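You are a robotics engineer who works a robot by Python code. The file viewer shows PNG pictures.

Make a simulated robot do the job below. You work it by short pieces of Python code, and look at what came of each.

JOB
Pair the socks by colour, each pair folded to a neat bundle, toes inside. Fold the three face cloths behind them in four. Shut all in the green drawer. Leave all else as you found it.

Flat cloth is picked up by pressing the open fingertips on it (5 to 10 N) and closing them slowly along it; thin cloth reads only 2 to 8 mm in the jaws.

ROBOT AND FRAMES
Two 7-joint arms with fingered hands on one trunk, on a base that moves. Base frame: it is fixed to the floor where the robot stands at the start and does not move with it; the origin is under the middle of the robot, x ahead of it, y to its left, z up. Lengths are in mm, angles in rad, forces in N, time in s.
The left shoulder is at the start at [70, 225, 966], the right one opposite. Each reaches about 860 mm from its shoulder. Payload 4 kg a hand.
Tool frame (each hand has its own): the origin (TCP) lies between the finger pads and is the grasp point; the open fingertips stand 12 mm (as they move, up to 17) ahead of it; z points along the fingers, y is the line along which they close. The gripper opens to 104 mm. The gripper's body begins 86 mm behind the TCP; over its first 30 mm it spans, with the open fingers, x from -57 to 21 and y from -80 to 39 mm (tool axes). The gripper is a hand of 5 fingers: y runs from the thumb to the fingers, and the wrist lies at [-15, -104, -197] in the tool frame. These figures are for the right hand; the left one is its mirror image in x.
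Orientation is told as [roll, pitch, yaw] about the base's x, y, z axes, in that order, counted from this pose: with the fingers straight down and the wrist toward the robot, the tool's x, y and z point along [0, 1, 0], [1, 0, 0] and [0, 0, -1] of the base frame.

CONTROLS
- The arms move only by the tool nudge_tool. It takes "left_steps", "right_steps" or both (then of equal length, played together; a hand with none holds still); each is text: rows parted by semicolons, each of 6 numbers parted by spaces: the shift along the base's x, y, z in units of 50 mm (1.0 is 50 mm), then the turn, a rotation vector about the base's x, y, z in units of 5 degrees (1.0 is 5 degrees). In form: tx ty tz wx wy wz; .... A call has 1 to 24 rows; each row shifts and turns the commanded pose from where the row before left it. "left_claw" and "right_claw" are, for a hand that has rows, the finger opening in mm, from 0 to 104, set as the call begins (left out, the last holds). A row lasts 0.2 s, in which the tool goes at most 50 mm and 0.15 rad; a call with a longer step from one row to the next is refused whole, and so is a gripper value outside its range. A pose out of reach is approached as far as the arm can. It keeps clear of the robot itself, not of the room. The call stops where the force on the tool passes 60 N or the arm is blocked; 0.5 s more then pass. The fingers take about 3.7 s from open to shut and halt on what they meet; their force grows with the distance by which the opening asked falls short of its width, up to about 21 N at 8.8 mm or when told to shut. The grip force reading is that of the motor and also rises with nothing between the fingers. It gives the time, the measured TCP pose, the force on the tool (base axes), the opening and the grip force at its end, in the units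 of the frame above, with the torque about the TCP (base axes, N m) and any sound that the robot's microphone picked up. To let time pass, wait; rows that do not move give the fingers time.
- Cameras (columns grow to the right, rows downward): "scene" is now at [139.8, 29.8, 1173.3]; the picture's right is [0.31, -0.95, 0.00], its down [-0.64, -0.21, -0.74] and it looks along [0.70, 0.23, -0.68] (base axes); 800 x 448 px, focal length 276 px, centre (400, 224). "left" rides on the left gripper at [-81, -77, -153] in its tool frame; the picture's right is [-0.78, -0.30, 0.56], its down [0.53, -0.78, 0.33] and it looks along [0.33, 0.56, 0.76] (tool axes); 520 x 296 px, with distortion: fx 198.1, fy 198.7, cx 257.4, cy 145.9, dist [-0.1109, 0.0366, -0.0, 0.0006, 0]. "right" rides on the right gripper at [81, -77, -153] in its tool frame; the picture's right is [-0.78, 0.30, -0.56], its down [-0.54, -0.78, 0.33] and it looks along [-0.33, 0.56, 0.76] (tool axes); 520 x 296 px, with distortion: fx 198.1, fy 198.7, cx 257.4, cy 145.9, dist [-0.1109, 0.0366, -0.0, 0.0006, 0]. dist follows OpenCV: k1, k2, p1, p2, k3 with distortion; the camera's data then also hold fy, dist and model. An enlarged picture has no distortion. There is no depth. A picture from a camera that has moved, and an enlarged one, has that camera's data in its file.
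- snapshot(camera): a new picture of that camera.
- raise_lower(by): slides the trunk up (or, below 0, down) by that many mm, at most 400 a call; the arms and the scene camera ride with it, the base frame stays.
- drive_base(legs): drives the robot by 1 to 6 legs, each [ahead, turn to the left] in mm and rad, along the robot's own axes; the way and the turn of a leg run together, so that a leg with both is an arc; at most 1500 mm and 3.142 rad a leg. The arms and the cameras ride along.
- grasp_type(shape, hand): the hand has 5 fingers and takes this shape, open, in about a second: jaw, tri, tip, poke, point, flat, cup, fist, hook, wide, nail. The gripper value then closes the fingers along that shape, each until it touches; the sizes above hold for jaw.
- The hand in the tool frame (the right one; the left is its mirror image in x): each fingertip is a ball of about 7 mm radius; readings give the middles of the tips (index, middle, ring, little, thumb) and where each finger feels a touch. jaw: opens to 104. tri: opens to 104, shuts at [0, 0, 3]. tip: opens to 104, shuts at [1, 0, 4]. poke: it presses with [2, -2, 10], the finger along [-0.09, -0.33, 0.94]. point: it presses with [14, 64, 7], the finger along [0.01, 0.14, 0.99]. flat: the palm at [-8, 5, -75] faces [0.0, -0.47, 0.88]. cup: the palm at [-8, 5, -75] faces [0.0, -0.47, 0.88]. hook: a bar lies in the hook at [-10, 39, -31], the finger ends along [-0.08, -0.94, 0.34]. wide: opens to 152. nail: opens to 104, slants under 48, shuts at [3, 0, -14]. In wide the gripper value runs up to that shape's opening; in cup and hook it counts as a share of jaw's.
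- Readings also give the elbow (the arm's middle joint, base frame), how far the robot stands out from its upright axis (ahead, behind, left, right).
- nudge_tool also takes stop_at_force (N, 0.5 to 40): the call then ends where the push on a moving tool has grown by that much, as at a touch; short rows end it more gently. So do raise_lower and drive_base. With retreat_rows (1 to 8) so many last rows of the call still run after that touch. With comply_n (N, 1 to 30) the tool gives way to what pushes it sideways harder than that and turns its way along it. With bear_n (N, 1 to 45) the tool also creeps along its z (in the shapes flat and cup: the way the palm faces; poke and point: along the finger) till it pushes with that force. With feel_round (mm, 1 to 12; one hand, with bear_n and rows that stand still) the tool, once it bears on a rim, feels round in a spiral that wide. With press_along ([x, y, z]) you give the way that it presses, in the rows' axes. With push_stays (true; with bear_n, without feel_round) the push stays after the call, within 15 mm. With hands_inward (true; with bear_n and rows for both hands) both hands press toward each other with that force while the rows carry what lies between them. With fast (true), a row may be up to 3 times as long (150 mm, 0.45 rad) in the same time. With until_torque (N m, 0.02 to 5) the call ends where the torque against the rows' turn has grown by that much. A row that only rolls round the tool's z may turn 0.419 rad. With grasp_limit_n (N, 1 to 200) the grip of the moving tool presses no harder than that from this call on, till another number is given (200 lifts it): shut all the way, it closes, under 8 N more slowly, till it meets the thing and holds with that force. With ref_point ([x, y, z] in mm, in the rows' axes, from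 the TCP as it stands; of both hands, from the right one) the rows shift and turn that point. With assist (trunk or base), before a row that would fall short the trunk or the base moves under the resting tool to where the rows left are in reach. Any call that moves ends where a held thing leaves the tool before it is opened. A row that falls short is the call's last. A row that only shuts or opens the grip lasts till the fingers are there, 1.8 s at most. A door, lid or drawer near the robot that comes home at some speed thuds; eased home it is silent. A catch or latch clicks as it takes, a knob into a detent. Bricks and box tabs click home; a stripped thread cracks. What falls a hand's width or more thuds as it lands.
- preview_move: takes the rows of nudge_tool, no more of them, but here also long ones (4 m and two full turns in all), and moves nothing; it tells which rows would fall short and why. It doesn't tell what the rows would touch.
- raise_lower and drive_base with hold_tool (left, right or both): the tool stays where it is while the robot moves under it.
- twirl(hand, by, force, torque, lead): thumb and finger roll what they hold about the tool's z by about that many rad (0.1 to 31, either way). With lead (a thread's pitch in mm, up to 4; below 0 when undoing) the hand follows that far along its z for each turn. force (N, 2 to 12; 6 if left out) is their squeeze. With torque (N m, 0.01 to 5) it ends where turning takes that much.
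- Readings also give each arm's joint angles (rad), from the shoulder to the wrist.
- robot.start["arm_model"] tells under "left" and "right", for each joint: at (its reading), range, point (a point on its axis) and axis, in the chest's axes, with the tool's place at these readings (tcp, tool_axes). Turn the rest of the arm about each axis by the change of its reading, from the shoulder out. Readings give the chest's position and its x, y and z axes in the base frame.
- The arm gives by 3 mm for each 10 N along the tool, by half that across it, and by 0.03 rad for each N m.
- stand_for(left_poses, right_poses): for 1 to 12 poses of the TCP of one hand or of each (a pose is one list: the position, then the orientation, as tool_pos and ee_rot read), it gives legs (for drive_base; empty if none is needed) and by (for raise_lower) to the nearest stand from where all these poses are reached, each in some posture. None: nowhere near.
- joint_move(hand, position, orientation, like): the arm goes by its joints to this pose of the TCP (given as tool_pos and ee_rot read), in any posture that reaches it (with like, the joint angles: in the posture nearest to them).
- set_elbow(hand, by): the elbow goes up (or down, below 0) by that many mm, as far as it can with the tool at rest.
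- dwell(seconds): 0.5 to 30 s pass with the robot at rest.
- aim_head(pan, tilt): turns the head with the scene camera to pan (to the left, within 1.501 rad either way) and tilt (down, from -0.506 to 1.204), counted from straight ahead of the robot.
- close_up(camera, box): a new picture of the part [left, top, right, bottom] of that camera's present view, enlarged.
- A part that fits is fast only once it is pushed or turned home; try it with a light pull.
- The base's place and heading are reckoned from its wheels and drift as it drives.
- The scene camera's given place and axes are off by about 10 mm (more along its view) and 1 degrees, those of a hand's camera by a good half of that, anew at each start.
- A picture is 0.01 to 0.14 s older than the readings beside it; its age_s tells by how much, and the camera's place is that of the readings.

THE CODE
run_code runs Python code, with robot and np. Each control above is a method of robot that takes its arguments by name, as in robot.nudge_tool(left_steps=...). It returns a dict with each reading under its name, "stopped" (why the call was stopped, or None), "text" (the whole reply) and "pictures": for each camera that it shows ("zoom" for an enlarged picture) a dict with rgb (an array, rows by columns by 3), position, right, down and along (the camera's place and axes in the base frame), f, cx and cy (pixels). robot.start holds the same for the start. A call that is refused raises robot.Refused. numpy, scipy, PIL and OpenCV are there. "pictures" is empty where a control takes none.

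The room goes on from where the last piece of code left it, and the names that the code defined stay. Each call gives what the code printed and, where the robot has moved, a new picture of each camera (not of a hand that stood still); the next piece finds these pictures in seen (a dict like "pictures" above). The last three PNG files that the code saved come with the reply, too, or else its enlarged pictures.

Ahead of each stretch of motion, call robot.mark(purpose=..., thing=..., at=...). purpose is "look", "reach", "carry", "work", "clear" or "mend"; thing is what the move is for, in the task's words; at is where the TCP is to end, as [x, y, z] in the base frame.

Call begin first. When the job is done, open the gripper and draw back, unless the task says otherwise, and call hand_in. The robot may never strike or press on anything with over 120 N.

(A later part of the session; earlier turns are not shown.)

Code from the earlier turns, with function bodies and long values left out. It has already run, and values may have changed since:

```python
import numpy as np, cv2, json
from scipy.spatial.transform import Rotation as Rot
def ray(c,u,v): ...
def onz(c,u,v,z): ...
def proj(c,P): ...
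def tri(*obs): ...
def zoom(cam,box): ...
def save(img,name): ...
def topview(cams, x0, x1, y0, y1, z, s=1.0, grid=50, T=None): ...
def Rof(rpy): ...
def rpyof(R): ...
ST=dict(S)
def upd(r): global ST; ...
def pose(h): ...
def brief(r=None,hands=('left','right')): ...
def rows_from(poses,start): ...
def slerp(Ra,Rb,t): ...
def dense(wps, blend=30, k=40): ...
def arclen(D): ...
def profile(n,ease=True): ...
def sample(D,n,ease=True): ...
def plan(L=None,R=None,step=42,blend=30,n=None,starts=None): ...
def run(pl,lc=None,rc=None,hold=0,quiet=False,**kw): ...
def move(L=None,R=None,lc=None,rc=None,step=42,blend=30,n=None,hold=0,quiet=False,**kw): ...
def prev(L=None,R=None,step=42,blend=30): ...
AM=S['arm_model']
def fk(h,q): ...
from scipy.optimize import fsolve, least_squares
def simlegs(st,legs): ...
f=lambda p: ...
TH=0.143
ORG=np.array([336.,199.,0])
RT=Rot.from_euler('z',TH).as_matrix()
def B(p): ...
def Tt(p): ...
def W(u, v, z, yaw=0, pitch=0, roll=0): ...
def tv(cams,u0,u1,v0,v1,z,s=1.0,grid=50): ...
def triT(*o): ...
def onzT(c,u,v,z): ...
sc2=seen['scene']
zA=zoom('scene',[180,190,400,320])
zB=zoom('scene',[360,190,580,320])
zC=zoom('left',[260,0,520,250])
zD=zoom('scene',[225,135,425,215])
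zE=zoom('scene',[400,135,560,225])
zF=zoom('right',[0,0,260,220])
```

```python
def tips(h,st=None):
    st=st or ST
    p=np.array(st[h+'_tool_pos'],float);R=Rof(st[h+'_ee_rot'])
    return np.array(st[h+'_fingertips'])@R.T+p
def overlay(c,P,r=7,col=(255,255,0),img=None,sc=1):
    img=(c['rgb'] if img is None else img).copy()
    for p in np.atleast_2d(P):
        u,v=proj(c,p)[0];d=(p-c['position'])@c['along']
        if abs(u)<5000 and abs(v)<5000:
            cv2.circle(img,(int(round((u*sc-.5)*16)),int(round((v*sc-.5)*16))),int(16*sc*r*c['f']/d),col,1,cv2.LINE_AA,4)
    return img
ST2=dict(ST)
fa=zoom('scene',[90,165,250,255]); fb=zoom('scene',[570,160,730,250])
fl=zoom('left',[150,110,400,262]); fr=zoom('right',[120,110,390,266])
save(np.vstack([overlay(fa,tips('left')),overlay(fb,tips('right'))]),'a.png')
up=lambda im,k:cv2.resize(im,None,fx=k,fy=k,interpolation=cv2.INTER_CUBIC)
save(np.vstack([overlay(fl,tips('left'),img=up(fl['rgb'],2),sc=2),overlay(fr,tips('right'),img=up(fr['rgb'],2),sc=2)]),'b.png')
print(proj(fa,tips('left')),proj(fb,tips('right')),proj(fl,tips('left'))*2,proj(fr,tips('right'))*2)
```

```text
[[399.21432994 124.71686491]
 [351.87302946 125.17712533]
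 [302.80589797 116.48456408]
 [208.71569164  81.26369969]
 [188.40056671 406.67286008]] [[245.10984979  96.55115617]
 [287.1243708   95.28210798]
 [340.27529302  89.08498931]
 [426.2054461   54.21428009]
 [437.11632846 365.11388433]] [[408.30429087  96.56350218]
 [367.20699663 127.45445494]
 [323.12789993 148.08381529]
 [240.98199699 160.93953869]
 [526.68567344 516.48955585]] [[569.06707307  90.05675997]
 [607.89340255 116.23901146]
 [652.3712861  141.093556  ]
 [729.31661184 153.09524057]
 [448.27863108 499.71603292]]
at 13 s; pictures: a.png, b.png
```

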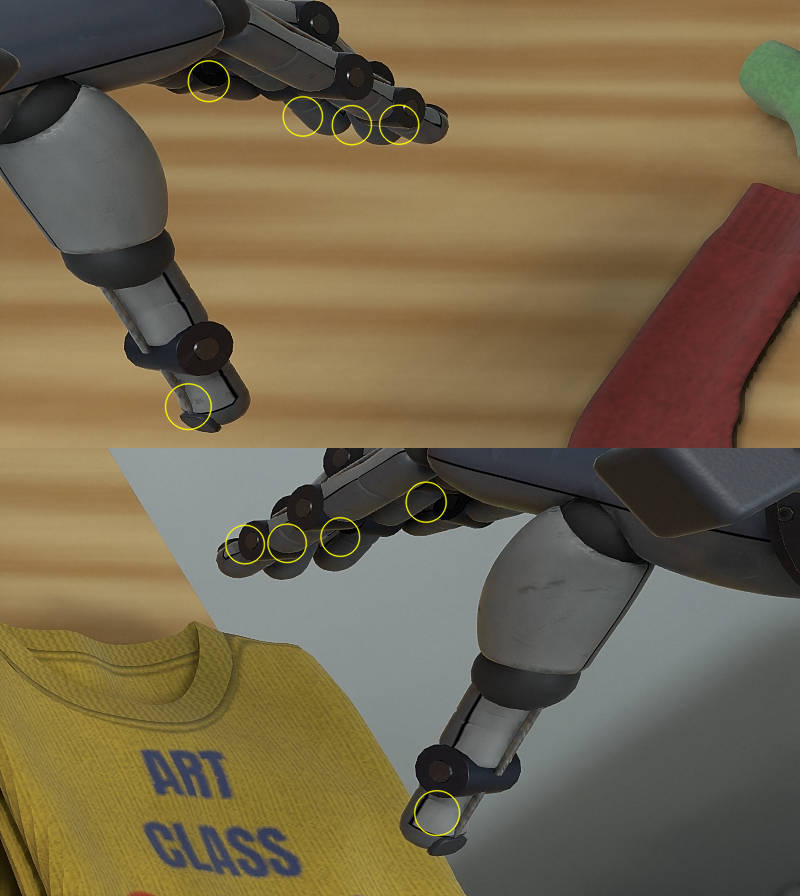

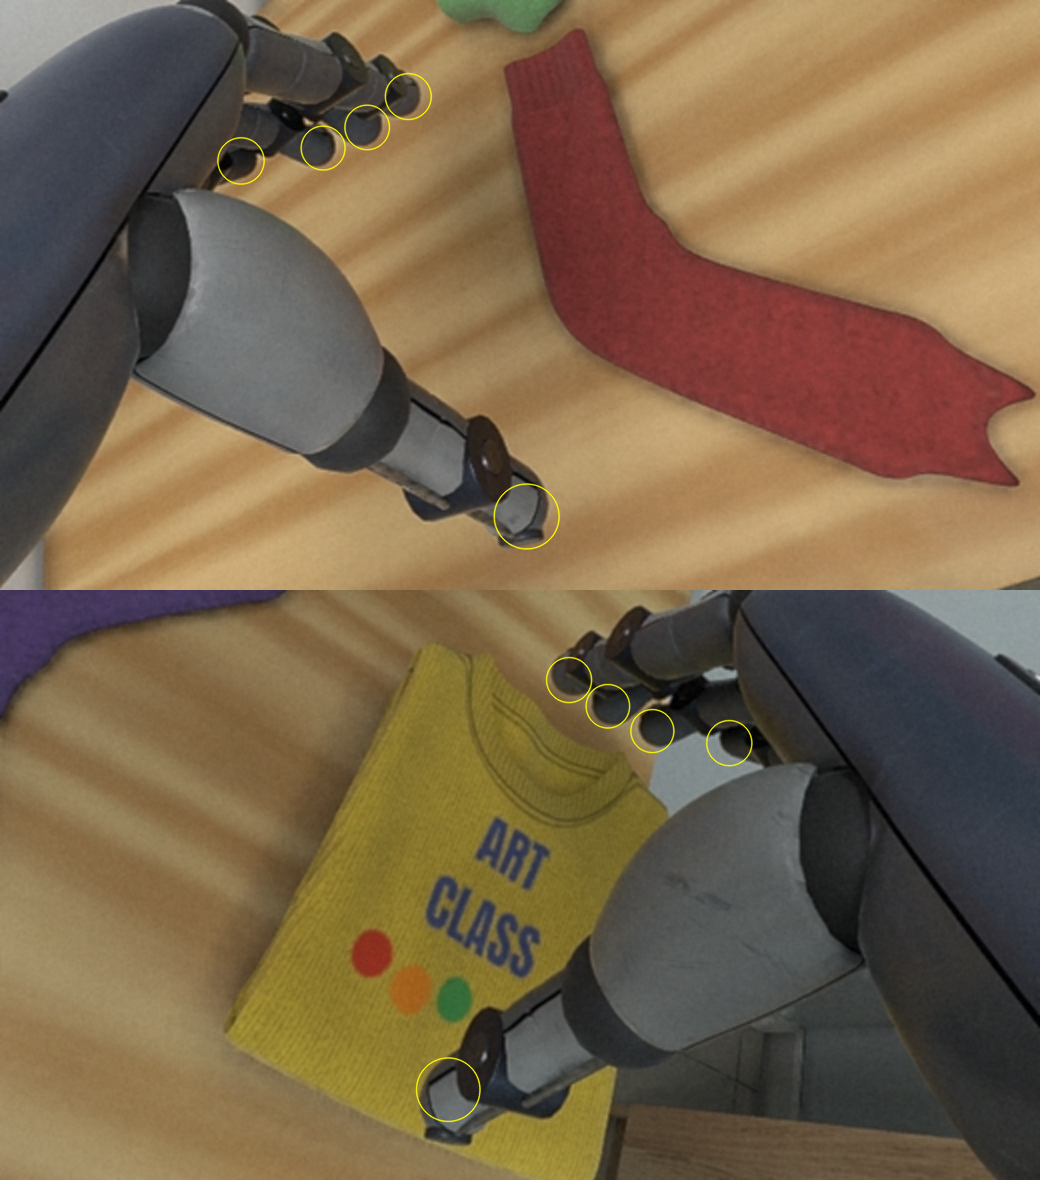

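```python
CAL={'scene':np.zeros(6),'left':np.zeros(6),'right':np.zeros(6)}
def corr(c,name,x=None):
    x=CAL[name] if x is None else x
    if 'raw' in c: c=c['raw']
    M=np.array([c['right'],c['down'],c['along']],float).T
    U,_,Vt=np.linalg.svd(M);M=U@Vt
    M2=M@Rot.from_rotvec(np.radians(x[:3])).as_matrix()
    d=dict(c);d['position']=np.array(c['position'])+M@x[3:];d['right'],d['down'],d['along']=M2.T;d['raw']=c;d['name']=name
    return d
KN=[] # (cam,name,u,v,P,sigma_mm)
tl,tr=tips('left',ST2),tips('right',ST2)
for uv,i,sg in[((429,124),0,1.2),((375,124),1,1.2),((322,117),2,1.2),((222,400),4,2)]: KN.append((fa,'scene',*uv,tl[i],sg))
for uv,i,sg in[((237,110),0,1.2),((284,111),1,1.2),((337,102),2,1.2),((425,375),4,2)]: KN.append((fb,'scene',*uv,tr[i],sg))
for uv,i,sg in[((404,95),0,.8),((364,127),1,.8),((319,147),2,.8),((238,158),3,1),((522,505),4,2)]: KN.append((fl,'left',uv[0]/2,uv[1]/2,tl[i],sg))
for uv,i,sg in[((571,87),0,.8),((611,115),1,.8),((656,137),2,.8),((737,148),3,1),((450,500),4,2)]: KN.append((fr,'right',uv[0]/2,uv[1]/2,tr[i],sg))
# shared points: list of (obs, height over the table or None)
SH=[([(zA,'scene',293,383),(zC,'left',379,251),(fl,'left',1035/2,394/2)],3),
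([(zA,'scene',243,420),(zC,'left',373,279),(fl,'left',1018/2,485/2)],3),
([(zA,'scene',232,40),(zC,'left',218,152),(fl,'left',504/2,68/2)],5),
([(zA,'scene',297,53),(zC,'left',242,140),(fl,'left',583/2,29/2)],None),
([(zA,'scene',407,357),(zC,'left',427,213)],3),
([(zA,'scene',432,397),(zC,'left',472,224)],3),
([(zA,'scene',603,40),(zC,'left',358,53)],6),
([(zA,'scene',676,37),(zC,'left',389,27)],6),
([(zB,'scene',513,377),(zF,'right',54,274)],3),
([(zB,'scene',595,347),(zF,'right',135,279)],3),
([(zB,'scene',186,38),(zF,'right',78,3)],3),
([(zE,'scene',288,221),(zF,'right',227,54)],None),
([(zE,'scene',535,346),(zF,'right',266,137)],None),
([(fb,'scene',193,173),(fr,'right',428/2,53/2)],None)]
SH.pop()
ZT=775.; ZT_sig=30
def bundle():
    global ZT_fit
    names=['scene','left','right']
    def res(x):
        C={n:x[6*i:6*i+6] for i,n in enumerate(names)};zt=x[18];out=[(zt-ZT)/ZT_sig]
        for n in names:
            k=1 if n=='scene' else .55
            out+=list(C[n][:3]/(.7*k))+list(C[n][3:]/(np.array([6,6,12])*k))
        for c,n,u,v,P,sg in KN:
            o,d=ray(corr(c,n,C[n]),u,v);e=(P-o)-d*((P-o)@d);out+=list(e/sg)
        for obs,h in SH:
            A=np.zeros((3,3));b=np.zeros(3);L=[]
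            for c,n,u,v in obs:
                o,d=ray(corr(c,n,C[n]),u,v);M=np.eye(3)-np.outer(d,d);A+=M;b+=M@o;L.append((o,M))
            p=np.linalg.solve(A,b)
            for o,M in L: out+=list(M@(p-o)/1.0)
            if h is not None: out.append((p[2]-zt-h)/2.5)
        return np.array(out)
    s=least_squares(res,np.r_[np.concatenate([CAL[n] for n in names]),ZT],loss='soft_l1',f_scale=1.5)
    for i,n in enumerate(names): CAL[n]=s.x[6*i:6*i+6];print(n,CAL[n].round(2))
    ZT_fit=s.x[18];cov=np.linalg.inv(s.jac.T@s.jac)
    print('table z',s.x[18].round(1),'+-',np.sqrt(cov[18,18]).round(1),'rms',np.sqrt(np.mean(s.fun**2)).round(2))
bundle()
for obs,h in SH: print(triT(*[(corr(c,n),u,v) for c,n,u,v in obs]))
```

```text
scene [ 0.21 -0.05 -0.31 -2.47  0.16 -6.12]
left [-0.01  0.44 -0.02  0.09  0.49 -4.52]
right [-0.02  0.02  0.17 -0.5   0.78  4.99]
table z 780.1 +- 2.7 rms 0.4
(array([335.5, 300.8, 781.4]), [0.4, 0.4, 0.4])
(array([311.6, 324.5, 781.2]), [0.7, 0.7, 0.1])
(array([608.1, 431.7, 783.3]), [0.3, 0.6, 0.6])
(array([594.9, 375.8, 785.7]), [0.9, 0.9, 0.7])
(array([352.3, 234.2, 782.9]), [0.6, 0.6])
(array([326.2, 212.1, 785.3]), [0.6, 0.6])
(array([604.5, 140.4, 789.3]), [1.1, 1.1])
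(array([612.9,  84.8, 785.4]), [0.0, 0.0])
(array([ 342.1, -215.8,  783.3]), [0.0, 0.0])
(array([ 361.2, -270.7,  784.7]), [0.1, 0.1])
(array([614.1, -17.2, 782.9]), [0.5, 0.5])
(array([ 698.7, -160.9,  783. ]), [0.7, 0.7])
(array([ 607.1, -284.6,  779.8]), [0.2, 0.2])
at 13 s; pictures: none, as the robot has not moved
```

```python
ZT=780.
def Z(cam,box): return corr(zoom(cam,box),cam)
def boxfor(c,u0,u1,v0,v1,z0=780,z1=800):
    P=B([[u,v,z] for u in(u0,u1) for v in(v0,v1) for z in(z0,z1)])
    uv=proj(c,P);h,w=c['rgb'].shape[:2]
    return [max(0,uv[:,0].min()),max(0,uv[:,1].min()),min(w,uv[:,0].max()+1),min(h,uv[:,1].max()+1)]
def snap(cam): return corr(robot.snapshot(camera=cam)['pictures'][cam],cam)
save(tv([corr(c,'scene') for c in(sc2,zA,zB)],280,660,30,490,785,s=2),'top.png')
save(tv([corr(c,'scene') for c in(sc2,zA,zB)],280,660,-380,80,785,s=2),'top2.png')
```

```text
at 13 s; pictures: top.png, top2.png
```

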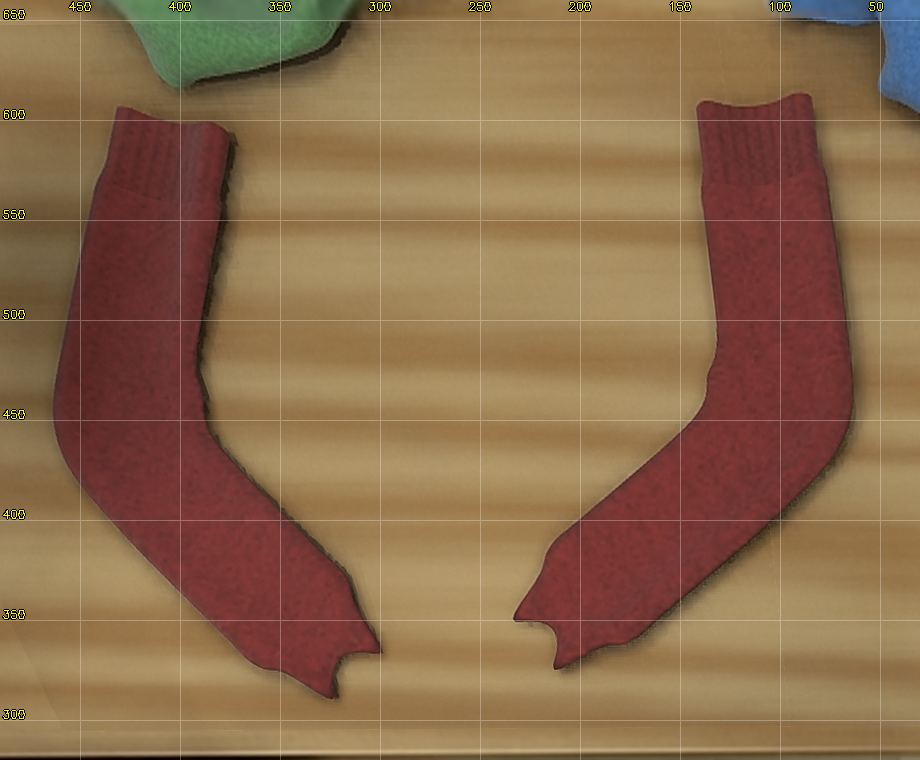

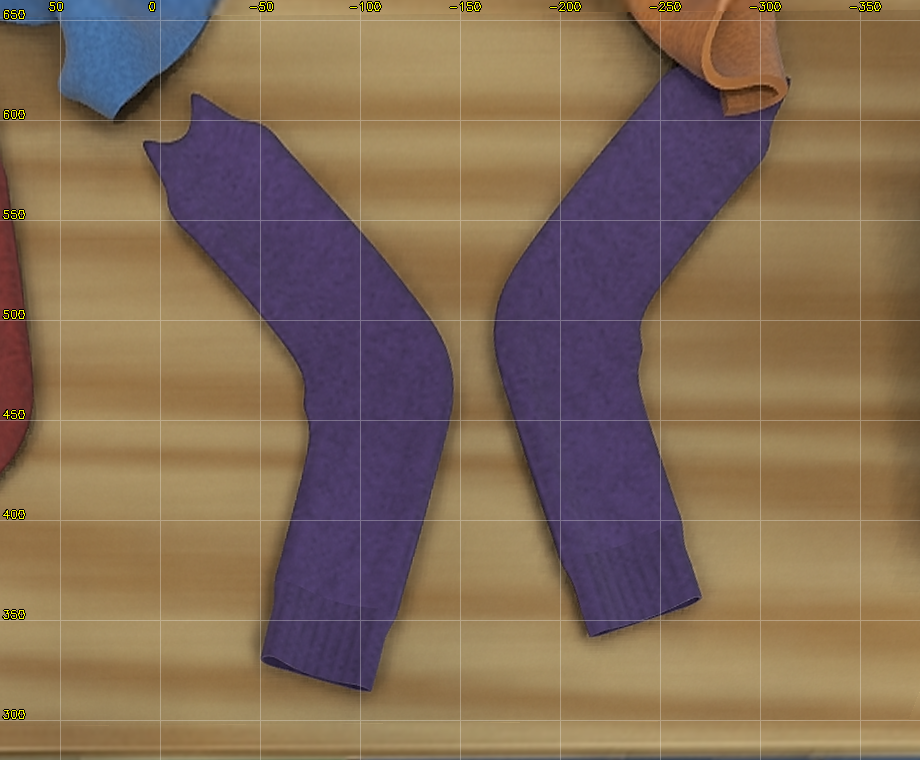

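```python
def here(h):
    p,R=pose(h);e=np.degrees(rpyof(RT.T@R));return np.r_[Tt(p),e[2],e[1],e[0]].round(1)
def rep(hands=('left','right')):
    for h in hands:
        print(h,'uvz/yaw,pitch,roll',here(h),'F',(np.array(ST[h+'_force'])@RT).round(1),'gap',ST[h+'_finger_gap'],'grip',ST[h+'_grip_force'],'elb',Tt(ST[h+'_elbow']).round(),'q',ST[h+'_joint angles'])
def brief(r=None,hands=('left','right')):
    r=ST if r is None else r
    print('t',r.get('t'),'stopped',r.get('stopped'),{k:v for k,v in r.items() if 'touch' in k or 'sound' in k or 'heard' in k or 'short' in k})
    rep(hands)
rep()
Lw=[W(520,400,930,-50),W(560,385,850,-74)]
Rw=[W(440,0,960,55),W(375,310,890,100),W(371,324,850,106)]
r=prev(L=Lw,R=Rw,blend=120)
```

```text
left uvz/yaw,pitch,roll [ 4.064e+02  4.156e+02  9.862e+02 -1.000e-01 -2.000e-01  2.000e-01] F [ 0.5 -0.5  1.1] gap 103.7 grip 0.0 elb [  18.  537. 1253.] q [0.632, 1.944, -0.733, 2.257, 1.396, -0.764, 0.616]
right uvz/yaw,pitch,roll [ 4.297e+02 -4.006e+02  9.906e+02 -1.000e-01  0.000e+00  0.000e+00] F [ 0.6 -1.1 -0.5] gap 103.7 grip 0.1 elb [  50. -555. 1153.] q [1.73, 1.693, -1.606, 2.224, -1.857, 1.131, -2.546]
right hand would fall short: row 17, 18, 19, 20 (row 17: joint 7 at its end (1 is at the shoulder); short by 36.0 mm and 0.087 rad; no clear posture reaches the last pose from here; it does with the tool turned by [0.244, 0.105, 0.0] rad about the base axes; with assist the robot looks for a place from which the rows are in reach)
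left fingertips at the last pose, as now bent (base frame): [[854.0, 605.0, 847.0], [870.0, 611.0, 846.0], [886.0, 617.0, 850.0], [898.0, 626.0, 869.0], [812.0, 714.0, 848.0]]
right fingertips at the last pose, as now bent (base frame): [[628.0, 623.0, 847.0], [643.0, 631.0, 846.0], [658.0, 638.0, 850.0], [673.0, 642.0, 869.0], [681.0, 519.0, 848.0]]
at 13 s; pictures: scene
```

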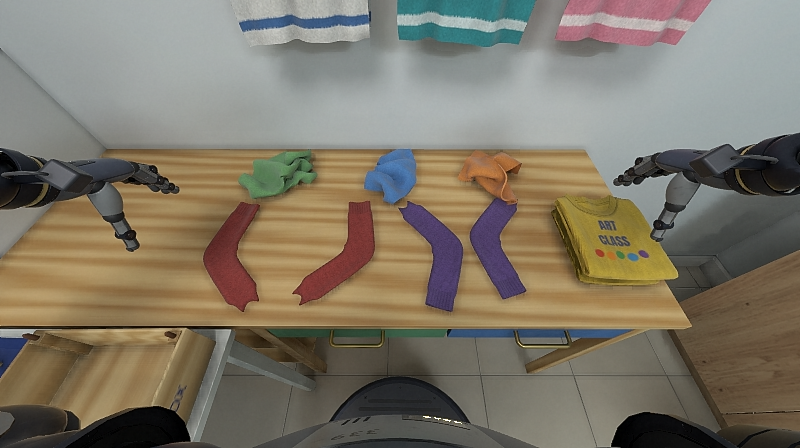

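```python
np.set_printoptions(suppress=True,linewidth=160)
def chest():
    return np.array(ST['chest position'],float),np.array(ST['chest axes'],float).T
def ik(h,P,q0,dz=0,wq=0.5):
    c,Rc=chest();c=c+[0,0,dz];p=Rc.T@(P[0]-c);R=Rc.T@P[1]
    rg=np.array(AM[h]['range']);q0=np.clip(q0,rg[:,0]+.03,rg[:,1]-.03)
    def f(q):
        a,b,_=fk(h,q);return np.r_[a-p,300*Rot.from_matrix(b@R.T).as_rotvec(),wq*(q-q0)]
    s=least_squares(f,q0,bounds=(rg[:,0]+.02,rg[:,1]-.02),max_nfev=60)
    return s.x,np.linalg.norm(s.fun[:6]),fk(h,s.x)[2]
def postures(h,P,n=25,dz=0):
    rg=np.array(AM[h]['range']);out=[];rs=np.random.RandomState(0)
    for i in range(n):
        q,e,pts=ik(h,P,rs.uniform(rg[:,0],rg[:,1]),dz)
        if e<1.5: out.append((pts[3][2],q,pts[3]))
    for z,q,el in sorted(out,key=lambda a:a[0]): print(q.round(2),el.round())
postures('right',W(371,324,850,106))
print()
postures('left',W(560,385,850,-74),12)
```

```text
[ 0.72  0.76 -0.28  1.17  1.41 -1.65 -1.27] [ 244.  449. -170.]
[ 1.29 -0.07  1.48  1.17  2.32  1.99  0.84] [388. 223. -90.]
[ 1.35 -0.07  1.58  1.17 -0.93 -1.94 -2.35] [393. 222. -72.]
[ 1.35  1.06 -1.57  1.17 -0.94  1.16  1.75] [243. 504. -40.]
[ 1.45  1.06 -1.75  1.17 -0.85  1.11  1.71] [247. 503. -25.]
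at 13 s; pictures: none, as the robot has not moved
```

```python
ZM={}
for h in('left','right'):
    m=AM[h];R=np.eye(3);t=np.zeros(3);pts=[];ax=[]
    for i in range(7):
        a=np.array(m['axis'][i]);a=a/np.linalg.norm(a);p=np.array(m['point'][i])
        pts.append(R@p+t);ax.append(R@a)
        Ri=Rot.from_rotvec(a*(0-m['at'][i])).as_matrix();t=t+R@(p-Ri@p);R=R@Ri
    ZM[h]=dict(pts=np.array(pts),ax=np.array(ax),tcp=R@np.array(m['tcp'])+t,R=R@np.array(m['tool_axes']).T)
    print(h,np.c_[np.array(pts).round(1),np.array(ax).round(3)],ZM[h]['tcp'].round(1),ZM[h]['R'].round(3),sep='\n')
```

```text
left
[[  69.9  154.8    0.1    0.    -1.    -0. ]
 [  69.9  224.8    0.1    1.     0.     0. ]
 [  69.9  224.9  -98.9   -0.    -0.     1. ]
 [  90.   224.9 -329.9    0.    -1.    -0. ]
 [  70.   224.9 -429.    -0.    -0.     1. ]
 [  70.   225.  -639.9    0.    -1.    -0. ]
 [  69.9  225.  -694.9   -0.    -0.     1. ]]
[  34.7  210.1 -860.2]
[[-0.     0.799 -0.602]
 [ 1.     0.     0.   ]
 [ 0.    -0.602 -0.799]]
right
[[  69.9 -155.2    0.     0.    -1.    -0. ]
 [  69.9 -225.2   -0.    -1.     0.    -0. ]
 [  70.  -225.2  -99.     0.     0.    -1. ]
 [  90.  -225.2 -330.     0.    -1.    -0. ]
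 [  70.1 -225.1 -429.3    0.     0.    -1. ]
 [  70.1 -225.1 -640.     0.    -1.    -0. ]
 [  70.1 -225.1 -695.1    0.     0.    -1. ]]
[  34.9 -210.1 -860.5]
[[-0.     0.799 -0.602]
 [ 1.     0.     0.   ]
 [ 0.    -0.602 -0.799]]
at 13 s; pictures: none, as the robot has not moved
```

```python
from scipy.optimize import brentq
RG=np.array(AM['left']['range'])
def Ry_(a): return Rot.from_euler('y',a).as_matrix()
def iks(h,P,dz=0,nsw=72,ch=None,margin=.05):
    c,Rc=ch or chest();c=c+[0,0,dz];p=Rc.T@(P[0]-c);R=Rc.T@P[1]
    sg=1 if h=='left' else -1
    Sh=np.array([70,225.*sg,0]);Rh=R@ZM[h]['R'].T
    Wp=p-Rh@(ZM[h]['tcp']-ZM[h]['pts'][5]);d=np.linalg.norm(Wp-Sh)
    ua=np.array([20,0,-330.]);fo=np.array([-20,0,-310.])
    a,b=np.linalg.norm(ua),np.linalg.norm(fo)
    cs=(d*d-a*a-b*b)/(2*a*b)
    if abs(cs)>1: return []
    q4=np.arccos(cs)+np.arctan2(20,330)+np.arctan2(20,310)
    if q4>RG[3,1]-.01: return []
    w0=ua+Ry_(-q4)@fo;n=(Wp-Sh)/d
    Ra=Rot.align_vectors([n],[w0/np.linalg.norm(w0)])[0]
    Rs=Rot.from_rotvec(np.outer(np.linspace(-np.pi,np.pi,nsw,endpoint=False),n))*Ra
    e=Rs.as_euler('YXZ');Rw=(Rs*Rot.from_euler('y',-q4)).inv()*Rot.from_matrix(Rh)
    ew=Rw.as_euler('ZYZ');El=Rs.apply(ua)+Sh;out=[]
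    wrap=lambda x:(x+np.pi)%(2*np.pi)-np.pi
    for i in range(nsw):
        for e1 in(e[i],np.array([e[i,0]+np.pi,np.pi-e[i,1],e[i,2]+np.pi])):
            for e2 in(ew[i],np.array([ew[i,0]+np.pi,-ew[i,1],ew[i,2]+np.pi])):
                q=wrap(np.array([-e1[0],sg*e1[1],sg*e1[2],q4,sg*e2[0],-e2[1],sg*e2[2]]))
                mg=np.minimum(q-RG[:,0],RG[:,1]-q);mg[3]=1
                if mg.min()>margin: out.append((q,El[i],mg.min(),Wp))
    return out
import warnings;warnings.filterwarnings('ignore')
s=iks('right',W(371,324,850,106));print(len(s))
for q,el,mg,Wp in s[::3]: print(q.round(2),el.round(),round(mg,2))
s=iks('left',W(560,385,850,-74));print(len(s));q=s[0][0];print(fk('left',q)[0],Tt(W(560,385,850)[0]))
def good(h,P,dz=0,main=True):
    sg=1 if h=='left' else -1
    s=[a for a in iks(h,P,dz,36) if a[1][2]>-260-dz and (a[1][1]*sg>200 or a[1][0]>300) and (not main or a[0][5]<0)]
    return s
for u in(350,450,600,700):
    for v in(-400,-200,0,100,200,300):
        print(u,v,''.join('#' if good('right',W(u,v,795,y)) else '.' for y in range(-180,181,15)))
```

```text
0
74
[ 559.91796461  384.96390836 -306.21002037] [560. 385. 850.]
350 -400 ###..####################
350 -200 #######.#################
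350 0 #######..################
350 100 #####....################
350 200 ............############.
350 300 ...............#####.....
450 -400 #########################
450 -200 ####...##################
450 0 #####..##################
450 100 ##.....##################
450 200 ...........###########...
450 300 ................##.......
600 -400 ...################......
600 -200 ..####################...
600 0 ......###############....
600 100 .........###########.....
600 200 .............#####.......
600 300 .........................
700 -400 ......#########..........
700 -200 .......##########........
700 0 .........########........
700 100 ............####.........
700 200 .........................
700 300 .........................
at 13 s; pictures: none, as the robot has not moved
```

```python
def show(h,P,k=2,dz=0):
    s=good(h,P,dz);print(h,Tt(P[0]).round(),len(s))
    for q,el,mg,Wp in s[::k]: print('   ',q.round(2),el.round(),round(mg,2),Wp.round())
show('right',W(380,200,900,70));show('right',W(380,200,797,70))
show('left',W(575,125,797,-110))
show('right',W(350,405,870,100,pitch=-35));show('right',W(368,328,805,100,pitch=-22))
print(Tt(W(0,0,0,100,-35)[0]),RT.T@W(0,0,0,100,-35)[1])
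```

```text
right [380. 200. 900.] 12
    [ 2.17 -0.29 -2.27  1.77  1.13 -0.21  1.33] [ 334. -116.  166.] 0.11 [358.  97. -59.]
    [ 1.95 -0.14 -2.09  1.77  1.22 -0.47  1.01] [ 375. -162.  112.] 0.26 [358.  97. -59.]
    [ 1.71 -0.03 -1.88  1.77  1.16 -0.73  0.83] [ 397. -195.   41.] 0.37 [358.  97. -59.]
    [ 1.46  0.02 -1.65  1.77  1.06 -0.98  0.67] [ 398. -211.  -39.] 0.42 [358.  97. -59.]
    [ 1.19  0.01 -1.41  1.77  0.93 -1.21  0.5 ] [ 378. -207. -118.] 0.41 [358.  97. -59.]
    [ 0.94 -0.06 -1.19  1.77  0.76 -1.42  0.31] [ 340. -186. -187.] 0.34 [358.  97. -59.]
right [380. 200. 797.] 9
    [ 1.79 -0.26 -2.3   1.66  0.78 -0.37  1.41] [ 380. -125.   55.] 0.14 [ 358.   97. -162.]
    [ 1.58 -0.12 -2.1   1.66  0.9  -0.57  1.02] [ 396. -169.   -6.] 0.28 [ 358.   97. -162.]
    [ 1.35 -0.02 -1.87  1.66  0.88 -0.78  0.75] [ 391. -200.  -77.] 0.38 [ 358.   97. -162.]
    [ 1.11  0.03 -1.62  1.66  0.8  -0.98  0.52] [ 365. -213. -148.] 0.43 [ 358.   97. -162.]
    [ 0.86  0.01 -1.37  1.66  0.68 -1.16  0.3 ] [ 323. -208. -213.] 0.41 [ 358.   97. -162.]
left [575. 125. 797.] 13
    [ 1.68 -0.32  2.51  1.02 -1.8  -1.4  -2.52] [387. 133.  19.] 0.05 [ 625.  218. -162.]
    [ 0.82  0.15 -0.31  1.02  1.   -1.84 -1.57] [ 322.  268. -210.] 0.17 [ 625.  218. -162.]
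    [ 0.9   0.3  -0.64  1.02  1.31 -1.68 -1.5 ] [ 329.  310. -187.] 0.33 [ 625.  218. -162.]
    [ 1.02  0.41 -0.99  1.02  1.62 -1.51 -1.48] [ 340.  341. -152.] 0.5 [ 625.  218. -162.]
    [ 1.19  0.47 -1.37  1.02  1.92 -1.33 -1.52] [ 353.  358. -108.] 0.67 [ 625.  218. -162.]
    [ 1.38  0.47 -1.76  1.02  2.25 -1.18 -1.61] [366. 358. -62.] 0.61 [ 625.  218. -162.]
    [ 1.55  0.41 -2.14  1.02  2.62 -1.07 -1.75] [379. 342. -19.] 0.24 [ 625.  218. -162.]
right [350. 405. 870.] 0
right [368. 328. 805.] 7
    [ 1.38 -0.3  -2.06  1.16  2.77 -0.22 -1.31] [ 373. -112.  -67.] 0.09 [ 412.  163. -208.]
    [ 1.2  -0.23 -1.81  1.16  2.   -0.36 -0.82] [ 364. -131. -118.] 0.17 [ 412.  163. -208.]
    [ 1.02 -0.21 -1.56  1.16  1.62 -0.55 -0.71] [ 341. -137. -167.] 0.19 [ 412.  163. -208.]
    [ 0.83 -0.23 -1.3   1.16  1.35 -0.75 -0.74] [ 307. -130. -210.] 0.17 [ 412.  163. -208.]
[0. 0. 0.] [[-0.98480775 -0.14224426 -0.0996005 ]
 [-0.17364818  0.80670728  0.56486252]
 [-0.          0.57357644 -0.81915204]]
at 13 s; pictures: none, as the robot has not moved
```

```python
robot.mark(purpose='reach',thing='red sock',at=list(B([371,324,850])))
r=upd(robot.drive_base(legs=[[0,0.18]]));brief(r);print(r['robot x, y, heading'],r['chest position'],r['chest axes'])
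c=snap('scene');zz=Z('scene',boxfor(c,290,640,40,480))
save(tv([c,zz],280,660,30,490,785,s=2),'top.png')
show('right',W(371,324,900,106));show('right',W(371,324,797,106));show('left',W(575,125,800,-110))
```

```text
t 14.1 stopped None {}
left uvz/yaw,pitch,roll [325.5 481.8 986.   10.1  -0.2   0.1] F [ 0.2 -0.6  0.7] gap 103.7 grip 0.1 elb [ -78.  532. 1253.] q [0.632, 1.946, -0.735, 2.257, 1.396, -0.761, 0.614]
right uvz/yaw,pitch,roll [ 493.8 -317.5  990.8   10.2    0.     0. ] F [-0.6 -1.3  0.1] gap 103.7 grip 0.0 elb [ 148. -538. 1153.] q [1.73, 1.693, -1.604, 2.224, -1.857, 1.131, -2.546]
[336.3, 196.0, 0.321] [335.8, 199.2, 1156.4] [[0.9486, 0.3164, 0.0], [-0.3164, 0.9486, -0.0004], [-0.0002, 0.0004, 1.0]]
right [371. 324. 900.] 11
    [ 1.91 -0.31 -2.19  1.29  2.64 -0.46 -0.72] [ 366. -109.   91.] 0.09 [448. 150. -59.]
    [ 1.72 -0.21 -1.95  1.29  2.1  -0.61 -0.41] [ 386. -137.   41.] 0.19 [448. 150. -59.]
    [ 1.52 -0.16 -1.7   1.29  1.74 -0.81 -0.3 ] [ 392. -153.  -18.] 0.24 [448. 150. -59.]
    [ 1.32 -0.16 -1.45  1.29  1.46 -1.03 -0.29] [ 383. -153.  -78.] 0.24 [448. 150. -59.]
    [ 1.12 -0.21 -1.2   1.29  1.21 -1.24 -0.35] [ 360. -139. -133.] 0.19 [448. 150. -59.]
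    [ 0.93 -0.3  -0.97  1.29  0.96 -1.43 -0.45] [ 326. -111. -175.] 0.1 [448. 150. -59.]
right [371. 324. 797.] 9
    [ 1.58 -0.3  -2.16  1.16  2.25 -0.44 -0.6 ] [ 380. -111.   -8.] 0.1 [ 448.  150. -162.]
    [ 1.41 -0.22 -1.91  1.16  1.81 -0.62 -0.43] [ 383. -135.  -58.] 0.18 [ 448.  150. -162.]
    [ 1.22 -0.18 -1.65  1.16  1.5  -0.81 -0.4 ] [ 372. -146. -110.] 0.22 [ 448.  150. -162.]
    [ 1.04 -0.19 -1.39  1.16  1.24 -1.01 -0.45] [ 348. -144. -160.] 0.21 [ 448.  150. -162.]
    [ 0.86 -0.25 -1.13  1.16  1.   -1.18 -0.55] [ 314. -127. -201.] 0.16 [ 448.  150. -162.]
left [575. 125. 800.] 16
    [ 0.99 -0.33  0.37  0.67  0.1  -1.9  -1.95] [ 344.  125. -156.] 0.07 [ 654.  103. -159.]
    [ 0.97 -0.22  0.04  0.67  0.47 -1.86 -1.83] [ 347.  153. -165.] 0.15 [ 654.  103. -159.]
    [ 0.99 -0.11 -0.29  0.67  0.82 -1.79 -1.73] [ 353.  183. -165.] 0.22 [ 654.  103. -159.]
    [ 1.03 -0.01 -0.62  0.67  1.16 -1.69 -1.66] [ 362.  210. -154.] 0.32 [ 654.  103. -159.]
    [ 1.11  0.07 -0.95  0.67  1.49 -1.58 -1.63] [ 372.  231. -135.] 0.43 [ 654.  103. -159.]
    [ 1.21  0.12 -1.29  0.67  1.82 -1.46 -1.64] [ 381.  244. -110.] 0.52 [ 654.  103. -159.]
    [ 1.33  0.13 -1.64  0.67  2.16 -1.35 -1.69] [390. 247. -81.] 0.53 [ 654.  103. -159.]
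    [ 1.44  0.1  -1.98  0.67  2.51 -1.26 -1.78] [396. 240. -52.] 0.35 [ 654.  103. -159.]
at 14 s; pictures: scene, right, left, top.png
```

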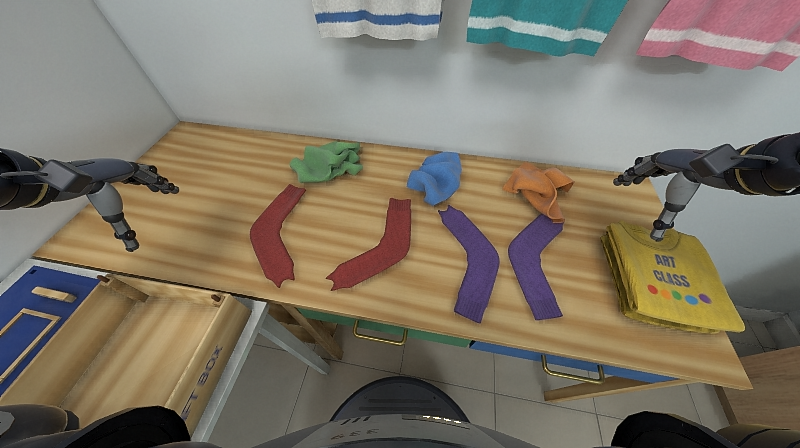

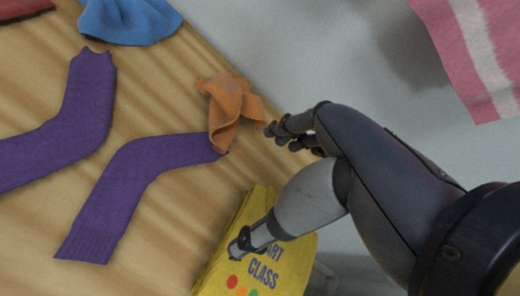

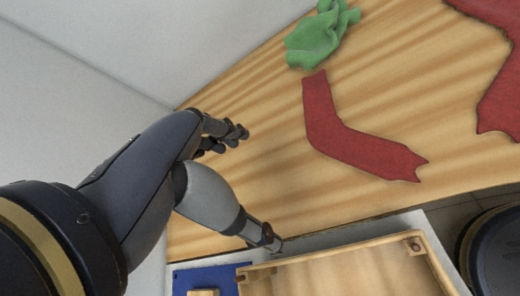

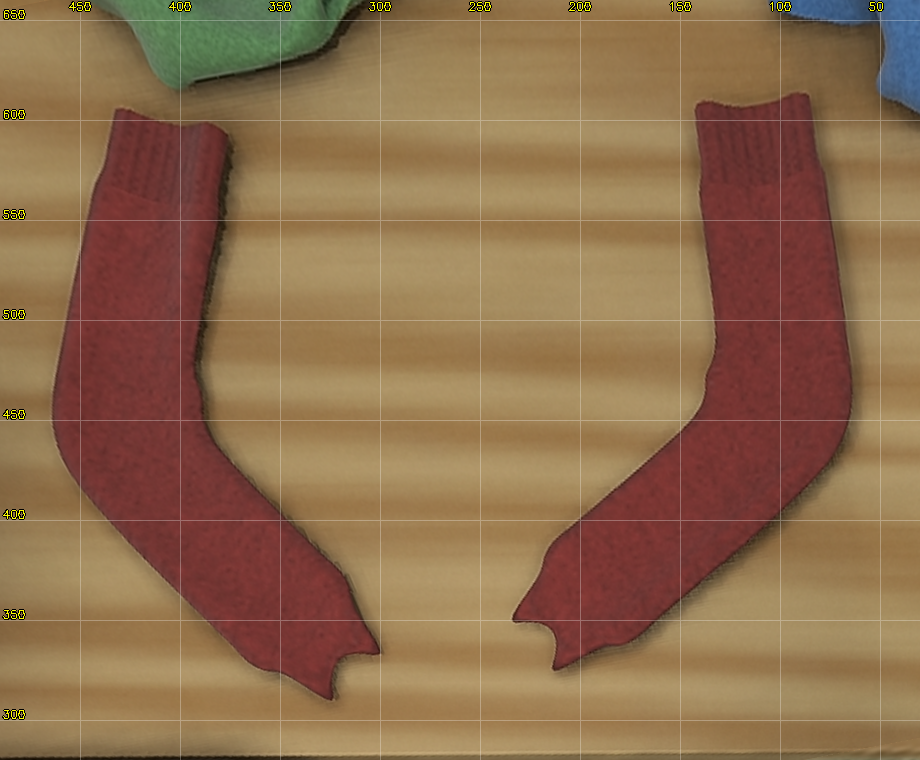

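```python
P=W(385,290,920,100)
s=good('right',P);q=max(s,key=lambda a:a[2]-abs(a[1][2]+10)/1000)[0];print(q.round(2))
robot.mark(purpose='reach',thing='red sock toe',at=list(B([369.5,319,830])))
r=upd(robot.joint_move(hand='right',position=list(P[0]),orientation=list(rpyof(P[1])),like=list(q)));brief(r)
Lw=[W(520,420,920,-55),W(569.5,383,830,-74)];Rw=[W(369.5,319,830,106)]
r=prev(L=Lw,R=Rw,blend=100)
if 'fall short' not in r['text']:
    robot.mark(purpose='reach',thing='red sock',at=list(B([569.5,383,830])))
    r=move(L=Lw,R=Rw,lc=40,rc=40,blend=100,hold=2)
    print(r['left_fingertips'],r['right_fingertips'])
```

```text
[ 1.49 -0.03 -1.6   1.45  1.56 -0.89 -0.11]
t 19.0 stopped None {}
left uvz/yaw,pitch,roll [325.6 481.7 986.   10.1  -0.2   0.2] F [0.7 1.2 0.1] gap 103.7 grip 0.0 elb [ -78.  532. 1253.] q [0.632, 1.948, -0.733, 2.257, 1.398, -0.763, 0.614]
right uvz/yaw,pitch,roll [384.3 289.9 919.4 100.    0.1   0. ] F [ 0.1 -0.3 -0.2] gap 103.7 grip 0.1 elb [ 425. -121. 1119.] q [1.457, -0.033, -1.56, 1.449, 1.522, -0.93, -0.108]
every row is in reach
left fingertips at the last pose, as now bent (base frame): [[863.0, 603.0, 827.0], [879.0, 610.0, 826.0], [895.0, 616.0, 830.0], [908.0, 624.0, 849.0], [821.0, 713.0, 828.0]]
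right fingertips at the last pose, as now bent (base frame): [[628.0, 618.0, 828.0], [643.0, 626.0, 827.0], [658.0, 633.0, 831.0], [673.0, 637.0, 850.0], [681.0, 514.0, 829.0]]
t 22.2 stopped None {}
left uvz/yaw,pitch,roll [569.  383.1 829.6 -74.3   0.1   0.2] F [-1.4 -0.2  0.6] gap 40.7 grip 0.1 elb [ 247.  443. 1023.] q [1.037, 0.574, -0.763, 0.866, 1.552, -1.499, -1.393]
right uvz/yaw,pitch,roll [369.8 319.3 830.4 106.1   0.   -0.2] F [-0.3 -0.8  0.2] gap 39.7 grip 0.0 elb [ 402.  -85. 1066.] q [1.293, -0.152, -1.637, 1.246, 1.515, -0.841, -0.339]
[[-6.2, 27.6, 3.6], [10.7, 26.7, 3.9], [27.5, 28.3, -0.1], [41.8, 30.7, -12.9], [-0.3, -27.6, 3.7]] [[6.7, 27.1, 3.6], [-10.7, 28.2, 4.9], [-26.9, 28.0, 0.3], [-42.6, 30.0, -13.3], [-0.5, -27.9, 3.0]]
at 22 s; pictures: scene, right, left
```

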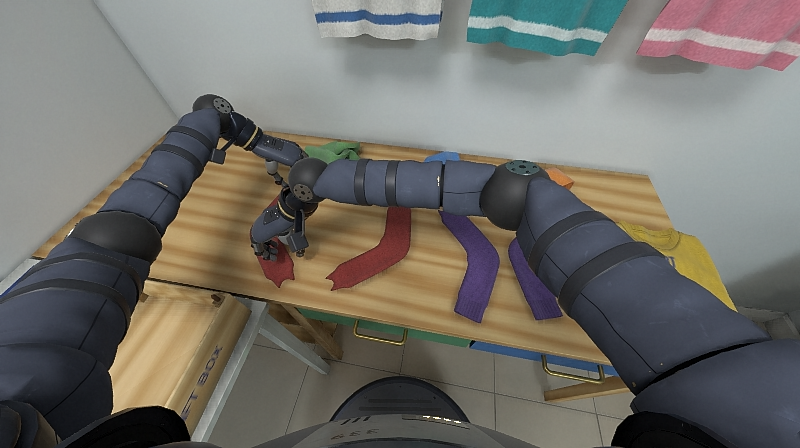

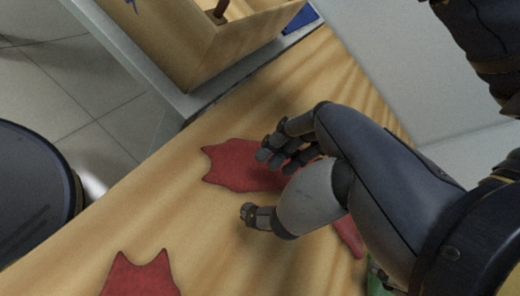

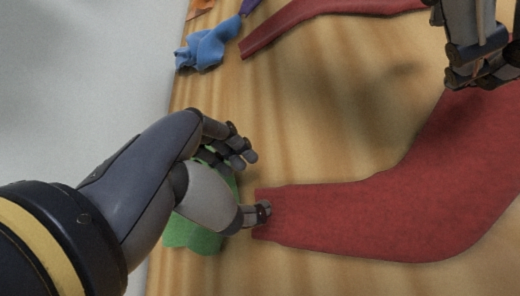

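```python
def handview(h,z=787,half=70,extra=None,name=None):
    c=snap(h);t=tips(h);t[:,2]=z;t=t[[0,1,2,4]]
    uv=proj(c,np.vstack([t,tips(h)[[0,4]]]));cu,cv=uv.mean(0)
    b=[max(0,cu-half*1.76),max(0,cv-half),min(520,cu+half*1.76),min(296,cv+half)]
    zz=Z(h,b);im=up(zz['rgb'],1.6)
    im=overlay(zz,t,img=im,sc=1.6)
    if extra is not None: im=overlay(zz,extra,r=2,col=(0,255,255),img=im,sc=1.6)
    return im,zz
a,za_=handview('left');b,zb_=handview('right');save(np.vstack([a,b]),'a.png')
save(np.hstack([tv([snap('left')],280,660,200,490,785,s=1.8),tv([snap('right')],280,660,200,490,785,s=1.8)]),'top.png')
```

```text
at 22 s; pictures: a.png, top.png
```

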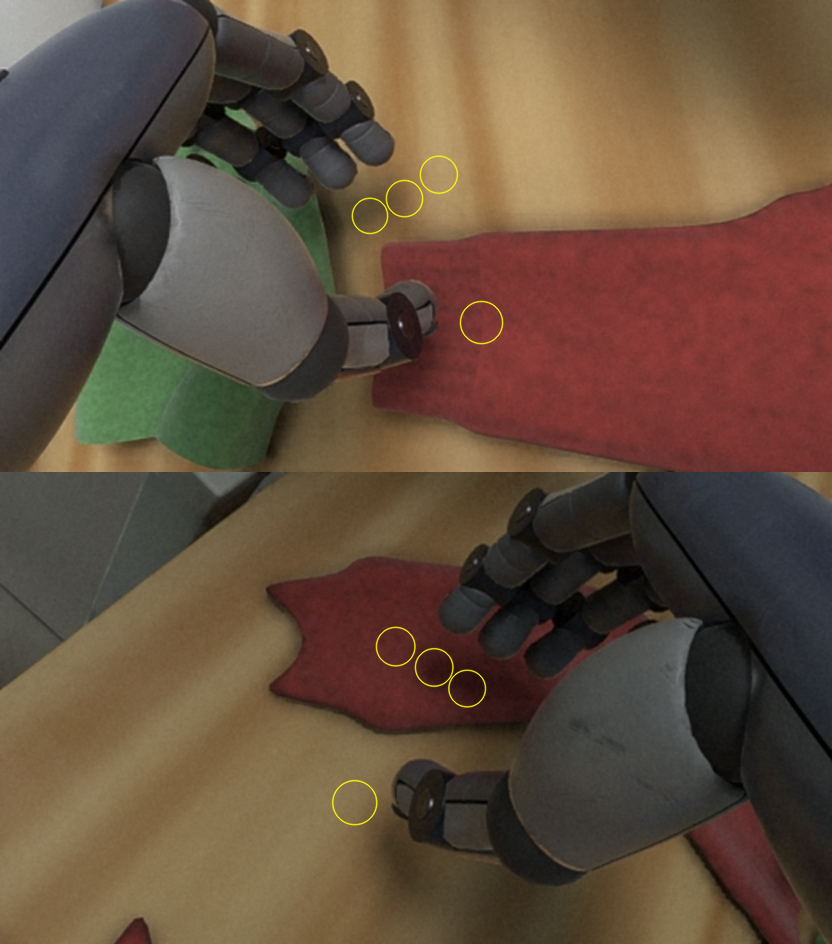

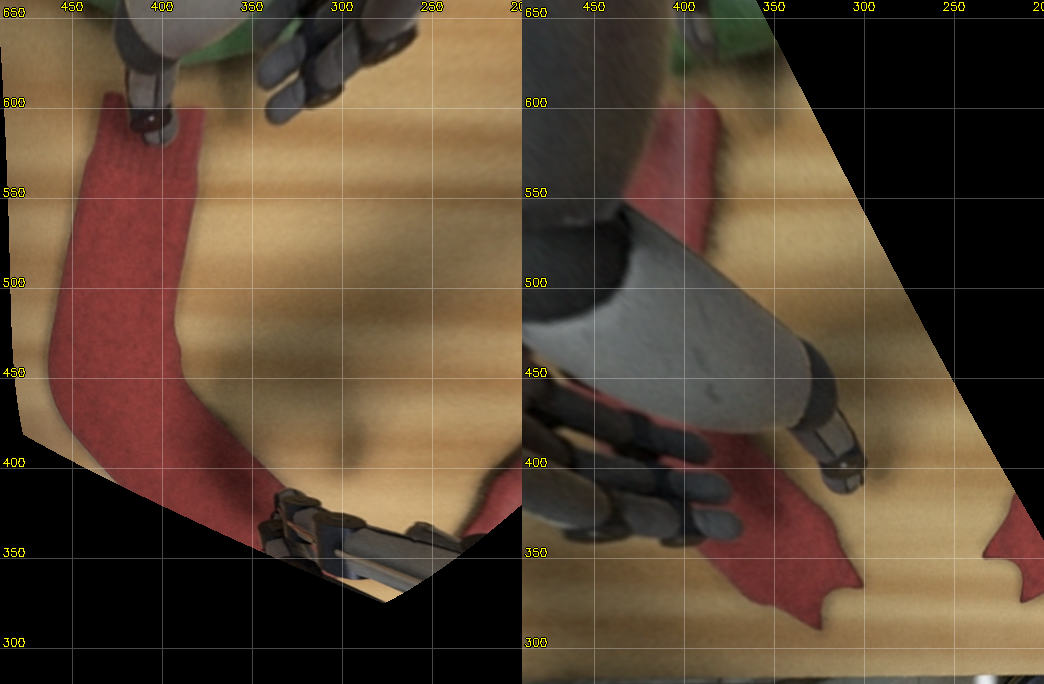

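```python
r=move(L=[W(569.5,383,803,-74)],R=[W(369.5,319,803,106)],step=14,quiet=True)
z6='; '.join(['0 0 0 0 0 0']*6)
r=upd(robot.nudge_tool(left_steps=z6,right_steps=z6,bear_n=6));brief(r);print(r['text'])
a,za_=handview('left',half=50);b,zb_=handview('right',half=50);save(np.vstack([up(za_['rgb'],1.6),up(zb_['rgb'],1.6)]),'a.png')
```

```text
t 24.5 stopped None {}
left uvz/yaw,pitch,roll [569.7 382.9 792.5 -73.8  -0.1  -0.3] F [-0.8 -0.9  4.3] gap 40.5 grip 0.2 elb [ 251.  433. 1013.] q [1.009, 0.532, -0.764, 0.766, 1.541, -1.454, -1.468]
right uvz/yaw,pitch,roll [369.7 319.6 793.3 106.1  -0.1   0.2] F [-0.3 -1.   1.5] gap 39.7 grip 0.0 elb [ 389.  -83. 1035.] q [1.187, -0.166, -1.613, 1.178, 1.457, -0.84, -0.405]
t: 24.5
left_tool_pos: [845.3, 659.2, 792.5]
left_ee_rot: [-0.005, -0.002, -1.145]
left_force: [-0.7, -1.0, 4.3]
left_mean force: [-0.34, -1.11, 1.44]
left_ft_torque: [0.03, 0.12, -0.21]
left_finger_gap: 40.5
left_grip_force: 0.2
left_shape: jaw
left_fingertips: [[-6.2, 27.6, 3.6], [10.7, 26.7, 3.9], [27.5, 28.3, -0.1], [41.8, 30.7, -12.9], [-0.3, -27.6, 3.7]]
left_joint angles: [1.009, 0.532, -0.764, 0.766, 1.541, -1.454, -1.468]
left_elbow: [523.0, 663.0, 1013.0]
right_tool_pos: [656.4, 568.0, 793.3]
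right_ee_rot: [0.004, -0.002, 1.995]
right_force: [-0.2, -1.0, 1.5]
right_mean force: [0.2, -1.15, 0.61]
right_ft_torque: [0.29, -0.05, -0.02]
right_finger_gap: 39.7
right_grip_force: 0.0
right_shape: jaw
right_fingertips: [[6.7, 27.1, 3.6], [-11.1, 27.1, 4.2], [-26.9, 28.0, 0.3], [-42.6, 30.0, -13.3], [-0.5, -27.9, 3.0]]
right_joint angles: [1.187, -0.166, -1.613, 1.178, 1.457, -0.84, -0.405]
right_elbow: [733.0, 172.0, 1035.0]
left joints allow a turn about the tool's z of: [0.349, -2.618]
right joints allow a turn about the tool's z of: [1.396, -0.524]
trunk travel left (down, up): [-651.0, 289.0]
robot x, y, heading: [336.3, 196.0, 0.321]
stands out: [690.0, 270.0, 460.0, 310.0]
chest position: [335.7, 198.7, 1155.9]
chest axes: [[0.9486, 0.3164, 0.0002], [-0.3164, 0.9486, 0.0], [-0.0002, -0.0001, 1.0]]
head pan, tilt: [0.002, 0.949]
at 25 s; pictures: scene, right, left, a.png
```

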